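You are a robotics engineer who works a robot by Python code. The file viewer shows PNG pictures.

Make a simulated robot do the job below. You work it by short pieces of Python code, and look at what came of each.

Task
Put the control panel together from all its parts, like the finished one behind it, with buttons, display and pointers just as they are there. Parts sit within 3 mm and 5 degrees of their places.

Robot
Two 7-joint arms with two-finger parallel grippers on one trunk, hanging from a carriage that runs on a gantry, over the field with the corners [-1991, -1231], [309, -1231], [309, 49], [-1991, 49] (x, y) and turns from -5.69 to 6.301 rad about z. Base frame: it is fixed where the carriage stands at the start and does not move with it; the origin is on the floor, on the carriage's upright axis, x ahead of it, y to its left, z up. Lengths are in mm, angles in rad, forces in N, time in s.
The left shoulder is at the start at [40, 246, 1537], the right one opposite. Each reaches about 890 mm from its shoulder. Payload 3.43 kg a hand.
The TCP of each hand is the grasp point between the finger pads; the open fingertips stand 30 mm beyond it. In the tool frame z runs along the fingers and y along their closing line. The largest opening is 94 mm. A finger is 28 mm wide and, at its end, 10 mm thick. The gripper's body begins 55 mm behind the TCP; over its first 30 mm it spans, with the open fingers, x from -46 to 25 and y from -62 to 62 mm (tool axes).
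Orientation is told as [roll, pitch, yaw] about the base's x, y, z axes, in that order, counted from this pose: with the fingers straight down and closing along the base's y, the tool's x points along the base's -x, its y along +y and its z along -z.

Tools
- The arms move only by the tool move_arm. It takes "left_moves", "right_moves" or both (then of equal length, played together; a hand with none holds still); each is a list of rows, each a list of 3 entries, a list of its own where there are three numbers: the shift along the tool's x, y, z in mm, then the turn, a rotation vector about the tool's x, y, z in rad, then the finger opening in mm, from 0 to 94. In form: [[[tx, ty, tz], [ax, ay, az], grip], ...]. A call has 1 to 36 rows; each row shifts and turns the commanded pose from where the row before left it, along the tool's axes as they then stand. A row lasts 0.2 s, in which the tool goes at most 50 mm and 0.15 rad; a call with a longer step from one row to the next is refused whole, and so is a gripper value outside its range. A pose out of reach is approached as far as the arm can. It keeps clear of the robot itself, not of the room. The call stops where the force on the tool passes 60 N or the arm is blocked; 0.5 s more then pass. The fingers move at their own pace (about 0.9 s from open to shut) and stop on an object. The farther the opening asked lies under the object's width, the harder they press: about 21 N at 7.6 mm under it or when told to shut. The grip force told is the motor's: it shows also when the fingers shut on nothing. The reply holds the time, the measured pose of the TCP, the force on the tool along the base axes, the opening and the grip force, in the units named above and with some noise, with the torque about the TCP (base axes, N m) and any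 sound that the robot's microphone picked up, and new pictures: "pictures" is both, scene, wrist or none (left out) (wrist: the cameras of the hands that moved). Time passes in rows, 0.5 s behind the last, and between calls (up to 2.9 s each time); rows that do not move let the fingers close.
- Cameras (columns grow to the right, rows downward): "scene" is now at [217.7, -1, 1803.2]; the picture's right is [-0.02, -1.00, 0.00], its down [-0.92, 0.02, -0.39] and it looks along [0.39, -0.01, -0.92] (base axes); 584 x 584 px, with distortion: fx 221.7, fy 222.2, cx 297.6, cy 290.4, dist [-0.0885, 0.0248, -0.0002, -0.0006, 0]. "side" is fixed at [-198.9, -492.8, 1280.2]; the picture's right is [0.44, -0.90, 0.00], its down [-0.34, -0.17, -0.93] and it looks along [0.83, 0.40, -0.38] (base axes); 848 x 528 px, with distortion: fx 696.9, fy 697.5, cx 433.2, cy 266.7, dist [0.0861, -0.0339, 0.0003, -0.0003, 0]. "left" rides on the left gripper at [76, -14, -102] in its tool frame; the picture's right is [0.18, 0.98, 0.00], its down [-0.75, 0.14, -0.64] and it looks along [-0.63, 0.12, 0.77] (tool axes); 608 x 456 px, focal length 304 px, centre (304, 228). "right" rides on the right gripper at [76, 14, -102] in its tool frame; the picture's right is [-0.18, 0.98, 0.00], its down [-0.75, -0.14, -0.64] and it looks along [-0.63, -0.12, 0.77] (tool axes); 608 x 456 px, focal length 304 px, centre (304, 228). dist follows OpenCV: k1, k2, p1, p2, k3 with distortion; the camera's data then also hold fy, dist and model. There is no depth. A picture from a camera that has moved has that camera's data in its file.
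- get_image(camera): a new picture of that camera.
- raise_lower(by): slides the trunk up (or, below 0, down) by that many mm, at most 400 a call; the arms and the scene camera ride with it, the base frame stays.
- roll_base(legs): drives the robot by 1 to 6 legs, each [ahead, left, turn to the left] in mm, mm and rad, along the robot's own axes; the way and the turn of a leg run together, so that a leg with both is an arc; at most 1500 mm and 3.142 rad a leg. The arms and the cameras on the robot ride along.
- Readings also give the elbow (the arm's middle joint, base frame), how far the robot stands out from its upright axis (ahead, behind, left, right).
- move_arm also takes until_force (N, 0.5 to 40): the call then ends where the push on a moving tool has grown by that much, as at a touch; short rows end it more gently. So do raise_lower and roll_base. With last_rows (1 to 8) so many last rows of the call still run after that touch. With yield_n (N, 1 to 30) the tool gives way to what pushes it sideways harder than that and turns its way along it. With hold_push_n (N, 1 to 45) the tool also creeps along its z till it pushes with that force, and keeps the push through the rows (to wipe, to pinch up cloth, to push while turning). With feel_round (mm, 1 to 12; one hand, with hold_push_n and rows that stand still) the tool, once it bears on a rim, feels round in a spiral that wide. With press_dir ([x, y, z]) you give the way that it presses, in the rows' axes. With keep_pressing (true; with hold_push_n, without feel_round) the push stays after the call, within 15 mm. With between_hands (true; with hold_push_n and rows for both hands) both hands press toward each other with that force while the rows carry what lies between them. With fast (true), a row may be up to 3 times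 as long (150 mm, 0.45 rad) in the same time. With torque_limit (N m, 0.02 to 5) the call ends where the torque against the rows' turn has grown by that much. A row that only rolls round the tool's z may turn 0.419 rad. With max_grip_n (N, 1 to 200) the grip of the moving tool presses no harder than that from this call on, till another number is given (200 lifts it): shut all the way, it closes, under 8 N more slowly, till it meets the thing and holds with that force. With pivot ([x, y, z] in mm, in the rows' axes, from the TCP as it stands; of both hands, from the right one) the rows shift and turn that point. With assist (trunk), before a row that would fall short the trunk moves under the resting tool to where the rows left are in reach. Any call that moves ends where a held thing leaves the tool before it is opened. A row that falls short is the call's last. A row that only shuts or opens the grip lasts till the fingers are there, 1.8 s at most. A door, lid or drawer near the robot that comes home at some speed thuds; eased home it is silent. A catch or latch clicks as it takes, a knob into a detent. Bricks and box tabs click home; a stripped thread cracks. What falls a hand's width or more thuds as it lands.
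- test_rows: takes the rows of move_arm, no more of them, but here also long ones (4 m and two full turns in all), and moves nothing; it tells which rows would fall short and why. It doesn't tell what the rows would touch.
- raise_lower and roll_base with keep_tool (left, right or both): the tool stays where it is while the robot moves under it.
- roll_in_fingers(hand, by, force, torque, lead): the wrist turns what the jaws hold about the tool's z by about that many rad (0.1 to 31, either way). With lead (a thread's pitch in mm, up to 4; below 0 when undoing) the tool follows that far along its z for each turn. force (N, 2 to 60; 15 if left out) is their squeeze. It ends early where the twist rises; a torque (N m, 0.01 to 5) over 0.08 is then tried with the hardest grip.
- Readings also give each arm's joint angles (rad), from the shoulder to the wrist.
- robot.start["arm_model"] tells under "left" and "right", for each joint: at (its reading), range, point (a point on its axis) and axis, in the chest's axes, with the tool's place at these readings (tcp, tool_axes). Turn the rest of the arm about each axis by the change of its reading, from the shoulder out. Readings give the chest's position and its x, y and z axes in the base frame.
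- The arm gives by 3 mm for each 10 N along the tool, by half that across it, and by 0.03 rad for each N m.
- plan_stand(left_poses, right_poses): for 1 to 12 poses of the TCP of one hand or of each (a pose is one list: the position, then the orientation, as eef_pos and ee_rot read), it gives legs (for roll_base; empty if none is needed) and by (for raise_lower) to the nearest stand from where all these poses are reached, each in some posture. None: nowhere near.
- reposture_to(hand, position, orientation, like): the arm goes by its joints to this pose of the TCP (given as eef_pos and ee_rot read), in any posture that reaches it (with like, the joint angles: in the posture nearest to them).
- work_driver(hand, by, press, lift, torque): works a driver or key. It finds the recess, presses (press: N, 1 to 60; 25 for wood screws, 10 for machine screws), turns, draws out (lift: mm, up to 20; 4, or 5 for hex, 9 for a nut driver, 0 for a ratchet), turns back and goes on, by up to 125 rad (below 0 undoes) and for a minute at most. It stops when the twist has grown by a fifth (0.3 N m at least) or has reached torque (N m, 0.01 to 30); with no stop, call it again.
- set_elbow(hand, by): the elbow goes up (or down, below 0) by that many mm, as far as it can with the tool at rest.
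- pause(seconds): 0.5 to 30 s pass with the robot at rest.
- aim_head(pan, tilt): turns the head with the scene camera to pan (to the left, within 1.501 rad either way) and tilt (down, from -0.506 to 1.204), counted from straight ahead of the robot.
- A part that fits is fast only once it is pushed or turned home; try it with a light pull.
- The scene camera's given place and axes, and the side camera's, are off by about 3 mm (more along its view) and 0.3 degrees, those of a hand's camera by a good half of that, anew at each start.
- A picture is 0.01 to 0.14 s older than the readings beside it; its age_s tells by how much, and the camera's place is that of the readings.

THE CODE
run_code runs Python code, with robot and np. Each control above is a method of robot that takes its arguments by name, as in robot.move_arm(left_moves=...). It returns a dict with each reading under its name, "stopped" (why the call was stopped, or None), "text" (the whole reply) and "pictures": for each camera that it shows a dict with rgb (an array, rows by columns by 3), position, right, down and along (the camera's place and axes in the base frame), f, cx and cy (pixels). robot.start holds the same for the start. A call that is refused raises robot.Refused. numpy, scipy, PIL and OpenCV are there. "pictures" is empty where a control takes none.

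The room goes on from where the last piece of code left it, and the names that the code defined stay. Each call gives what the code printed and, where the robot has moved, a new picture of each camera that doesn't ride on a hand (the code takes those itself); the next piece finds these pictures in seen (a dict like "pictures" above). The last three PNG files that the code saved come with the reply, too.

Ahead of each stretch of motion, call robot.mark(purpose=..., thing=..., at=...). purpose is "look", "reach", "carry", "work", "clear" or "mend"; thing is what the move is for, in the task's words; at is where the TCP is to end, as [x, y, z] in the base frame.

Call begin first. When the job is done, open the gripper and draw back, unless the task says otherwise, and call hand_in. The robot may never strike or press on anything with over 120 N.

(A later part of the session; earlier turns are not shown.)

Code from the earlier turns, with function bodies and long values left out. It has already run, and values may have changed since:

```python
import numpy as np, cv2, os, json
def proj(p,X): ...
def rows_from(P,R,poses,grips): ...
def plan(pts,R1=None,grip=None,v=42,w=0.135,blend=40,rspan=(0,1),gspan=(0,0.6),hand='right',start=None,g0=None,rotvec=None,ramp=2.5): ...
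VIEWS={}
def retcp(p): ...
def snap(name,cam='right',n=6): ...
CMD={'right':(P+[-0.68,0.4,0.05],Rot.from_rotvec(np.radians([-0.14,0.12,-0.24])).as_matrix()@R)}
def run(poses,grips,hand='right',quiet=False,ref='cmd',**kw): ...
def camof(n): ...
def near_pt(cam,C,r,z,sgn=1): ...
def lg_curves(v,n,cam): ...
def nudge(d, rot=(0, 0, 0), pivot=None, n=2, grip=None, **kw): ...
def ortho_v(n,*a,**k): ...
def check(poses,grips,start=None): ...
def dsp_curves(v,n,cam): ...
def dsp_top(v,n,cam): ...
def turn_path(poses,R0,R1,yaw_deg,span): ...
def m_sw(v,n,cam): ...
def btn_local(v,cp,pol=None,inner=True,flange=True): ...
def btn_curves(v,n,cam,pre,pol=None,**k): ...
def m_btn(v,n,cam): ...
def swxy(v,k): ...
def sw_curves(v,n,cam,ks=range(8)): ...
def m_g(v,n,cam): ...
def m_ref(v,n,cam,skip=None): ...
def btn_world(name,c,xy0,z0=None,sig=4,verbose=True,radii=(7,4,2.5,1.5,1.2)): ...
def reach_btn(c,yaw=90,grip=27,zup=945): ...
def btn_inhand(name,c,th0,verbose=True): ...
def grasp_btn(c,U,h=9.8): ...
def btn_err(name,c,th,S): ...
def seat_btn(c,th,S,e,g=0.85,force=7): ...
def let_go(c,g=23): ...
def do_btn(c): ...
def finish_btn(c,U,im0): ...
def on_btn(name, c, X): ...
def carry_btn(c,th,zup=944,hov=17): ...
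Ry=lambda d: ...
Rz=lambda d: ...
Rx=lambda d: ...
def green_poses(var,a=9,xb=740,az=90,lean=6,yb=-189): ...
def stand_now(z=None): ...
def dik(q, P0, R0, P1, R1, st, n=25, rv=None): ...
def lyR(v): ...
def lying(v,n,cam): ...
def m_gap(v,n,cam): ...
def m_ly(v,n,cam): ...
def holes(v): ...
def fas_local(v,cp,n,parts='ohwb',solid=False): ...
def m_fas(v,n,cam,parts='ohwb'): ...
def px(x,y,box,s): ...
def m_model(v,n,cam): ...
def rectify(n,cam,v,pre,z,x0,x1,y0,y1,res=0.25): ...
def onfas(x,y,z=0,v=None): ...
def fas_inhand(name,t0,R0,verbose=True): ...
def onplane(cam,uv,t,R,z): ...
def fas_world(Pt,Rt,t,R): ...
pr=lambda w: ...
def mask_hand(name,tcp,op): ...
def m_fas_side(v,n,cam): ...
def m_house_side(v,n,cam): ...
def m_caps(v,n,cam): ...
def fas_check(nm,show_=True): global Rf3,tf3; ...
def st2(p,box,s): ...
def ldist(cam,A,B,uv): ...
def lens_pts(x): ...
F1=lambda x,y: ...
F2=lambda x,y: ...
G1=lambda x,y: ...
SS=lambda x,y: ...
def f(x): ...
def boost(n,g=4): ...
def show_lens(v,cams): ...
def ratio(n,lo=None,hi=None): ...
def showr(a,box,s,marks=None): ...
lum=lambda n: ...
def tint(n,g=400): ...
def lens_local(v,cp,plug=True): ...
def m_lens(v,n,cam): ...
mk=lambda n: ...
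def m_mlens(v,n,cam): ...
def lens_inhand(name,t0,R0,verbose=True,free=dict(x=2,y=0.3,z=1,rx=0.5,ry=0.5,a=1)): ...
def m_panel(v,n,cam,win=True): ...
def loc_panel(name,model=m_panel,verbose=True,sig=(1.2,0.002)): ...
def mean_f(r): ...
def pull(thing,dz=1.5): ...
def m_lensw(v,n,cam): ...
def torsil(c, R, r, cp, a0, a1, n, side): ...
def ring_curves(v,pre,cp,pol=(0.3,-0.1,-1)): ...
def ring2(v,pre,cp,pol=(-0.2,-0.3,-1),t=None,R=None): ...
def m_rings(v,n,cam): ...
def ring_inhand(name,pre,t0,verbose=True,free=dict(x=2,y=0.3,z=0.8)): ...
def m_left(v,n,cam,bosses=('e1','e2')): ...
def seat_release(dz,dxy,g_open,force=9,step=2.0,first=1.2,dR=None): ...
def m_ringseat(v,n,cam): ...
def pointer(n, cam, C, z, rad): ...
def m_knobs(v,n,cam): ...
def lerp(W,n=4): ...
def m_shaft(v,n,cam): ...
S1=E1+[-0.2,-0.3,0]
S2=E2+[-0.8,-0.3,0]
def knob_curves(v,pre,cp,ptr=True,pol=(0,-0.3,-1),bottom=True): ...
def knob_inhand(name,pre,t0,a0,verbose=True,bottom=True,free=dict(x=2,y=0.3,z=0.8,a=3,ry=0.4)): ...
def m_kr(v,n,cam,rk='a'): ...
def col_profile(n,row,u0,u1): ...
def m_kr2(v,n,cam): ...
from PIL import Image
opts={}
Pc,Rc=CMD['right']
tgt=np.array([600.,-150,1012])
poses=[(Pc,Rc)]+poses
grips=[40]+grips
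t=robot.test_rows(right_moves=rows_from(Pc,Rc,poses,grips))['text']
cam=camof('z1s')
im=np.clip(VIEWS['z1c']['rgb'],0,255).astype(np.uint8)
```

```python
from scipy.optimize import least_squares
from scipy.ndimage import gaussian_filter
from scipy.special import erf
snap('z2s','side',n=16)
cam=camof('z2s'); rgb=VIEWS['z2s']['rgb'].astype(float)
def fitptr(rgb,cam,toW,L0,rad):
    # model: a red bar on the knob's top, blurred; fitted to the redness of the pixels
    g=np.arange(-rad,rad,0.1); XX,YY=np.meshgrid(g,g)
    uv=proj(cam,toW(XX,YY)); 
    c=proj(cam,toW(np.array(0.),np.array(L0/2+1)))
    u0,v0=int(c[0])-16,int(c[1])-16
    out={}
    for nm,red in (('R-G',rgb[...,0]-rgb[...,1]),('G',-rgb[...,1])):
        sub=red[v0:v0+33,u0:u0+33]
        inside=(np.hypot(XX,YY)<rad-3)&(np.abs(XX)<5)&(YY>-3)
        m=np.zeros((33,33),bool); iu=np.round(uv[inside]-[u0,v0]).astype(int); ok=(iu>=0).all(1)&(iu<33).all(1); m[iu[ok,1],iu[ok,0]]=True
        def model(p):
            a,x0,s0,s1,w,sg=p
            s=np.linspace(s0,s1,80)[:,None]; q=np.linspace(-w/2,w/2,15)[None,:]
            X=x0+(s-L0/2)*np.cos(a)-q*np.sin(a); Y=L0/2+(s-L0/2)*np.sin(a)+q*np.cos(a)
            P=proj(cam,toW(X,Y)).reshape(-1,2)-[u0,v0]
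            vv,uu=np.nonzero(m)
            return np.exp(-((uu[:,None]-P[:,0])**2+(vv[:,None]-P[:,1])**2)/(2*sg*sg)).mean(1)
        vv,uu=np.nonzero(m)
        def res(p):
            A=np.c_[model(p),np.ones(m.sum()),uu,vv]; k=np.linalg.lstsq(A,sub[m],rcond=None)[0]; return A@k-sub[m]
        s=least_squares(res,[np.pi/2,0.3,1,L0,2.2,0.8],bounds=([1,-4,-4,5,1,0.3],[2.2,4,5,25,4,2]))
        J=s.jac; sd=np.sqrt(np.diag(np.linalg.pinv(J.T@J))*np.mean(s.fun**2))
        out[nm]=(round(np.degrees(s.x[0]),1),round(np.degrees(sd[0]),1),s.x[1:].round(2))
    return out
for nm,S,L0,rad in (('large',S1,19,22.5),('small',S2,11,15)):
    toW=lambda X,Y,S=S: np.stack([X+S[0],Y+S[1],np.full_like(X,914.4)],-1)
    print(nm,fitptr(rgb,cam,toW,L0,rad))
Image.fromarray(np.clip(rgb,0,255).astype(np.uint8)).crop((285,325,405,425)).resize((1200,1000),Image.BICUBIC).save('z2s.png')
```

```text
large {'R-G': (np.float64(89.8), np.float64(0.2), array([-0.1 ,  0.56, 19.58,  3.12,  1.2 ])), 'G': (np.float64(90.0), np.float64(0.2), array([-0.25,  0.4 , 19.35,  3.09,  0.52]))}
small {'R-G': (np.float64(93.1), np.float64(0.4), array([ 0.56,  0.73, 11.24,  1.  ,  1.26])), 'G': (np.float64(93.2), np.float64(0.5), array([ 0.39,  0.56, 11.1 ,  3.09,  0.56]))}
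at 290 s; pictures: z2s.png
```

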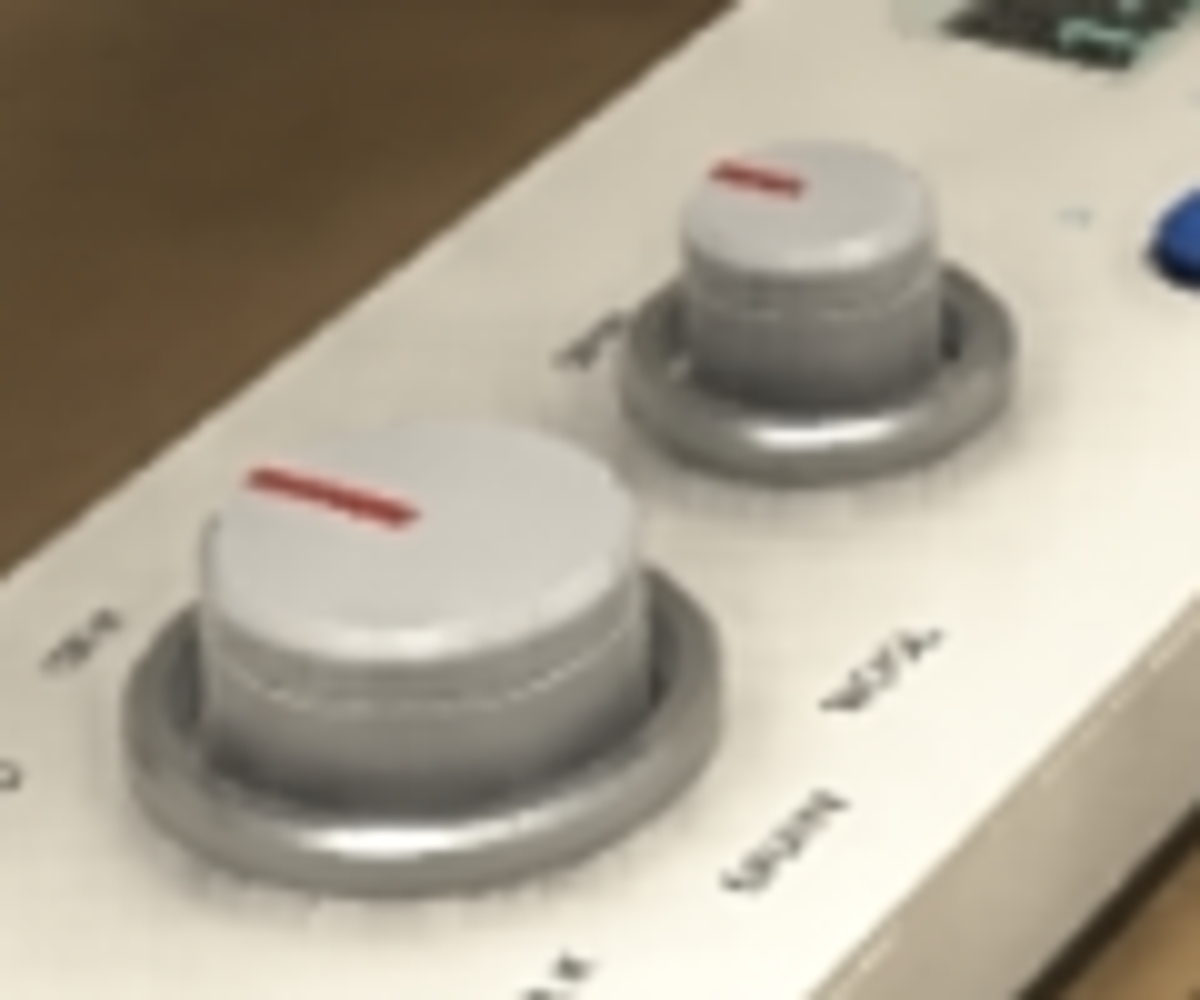

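Request:
hand_in()

```text
Handed in.
```

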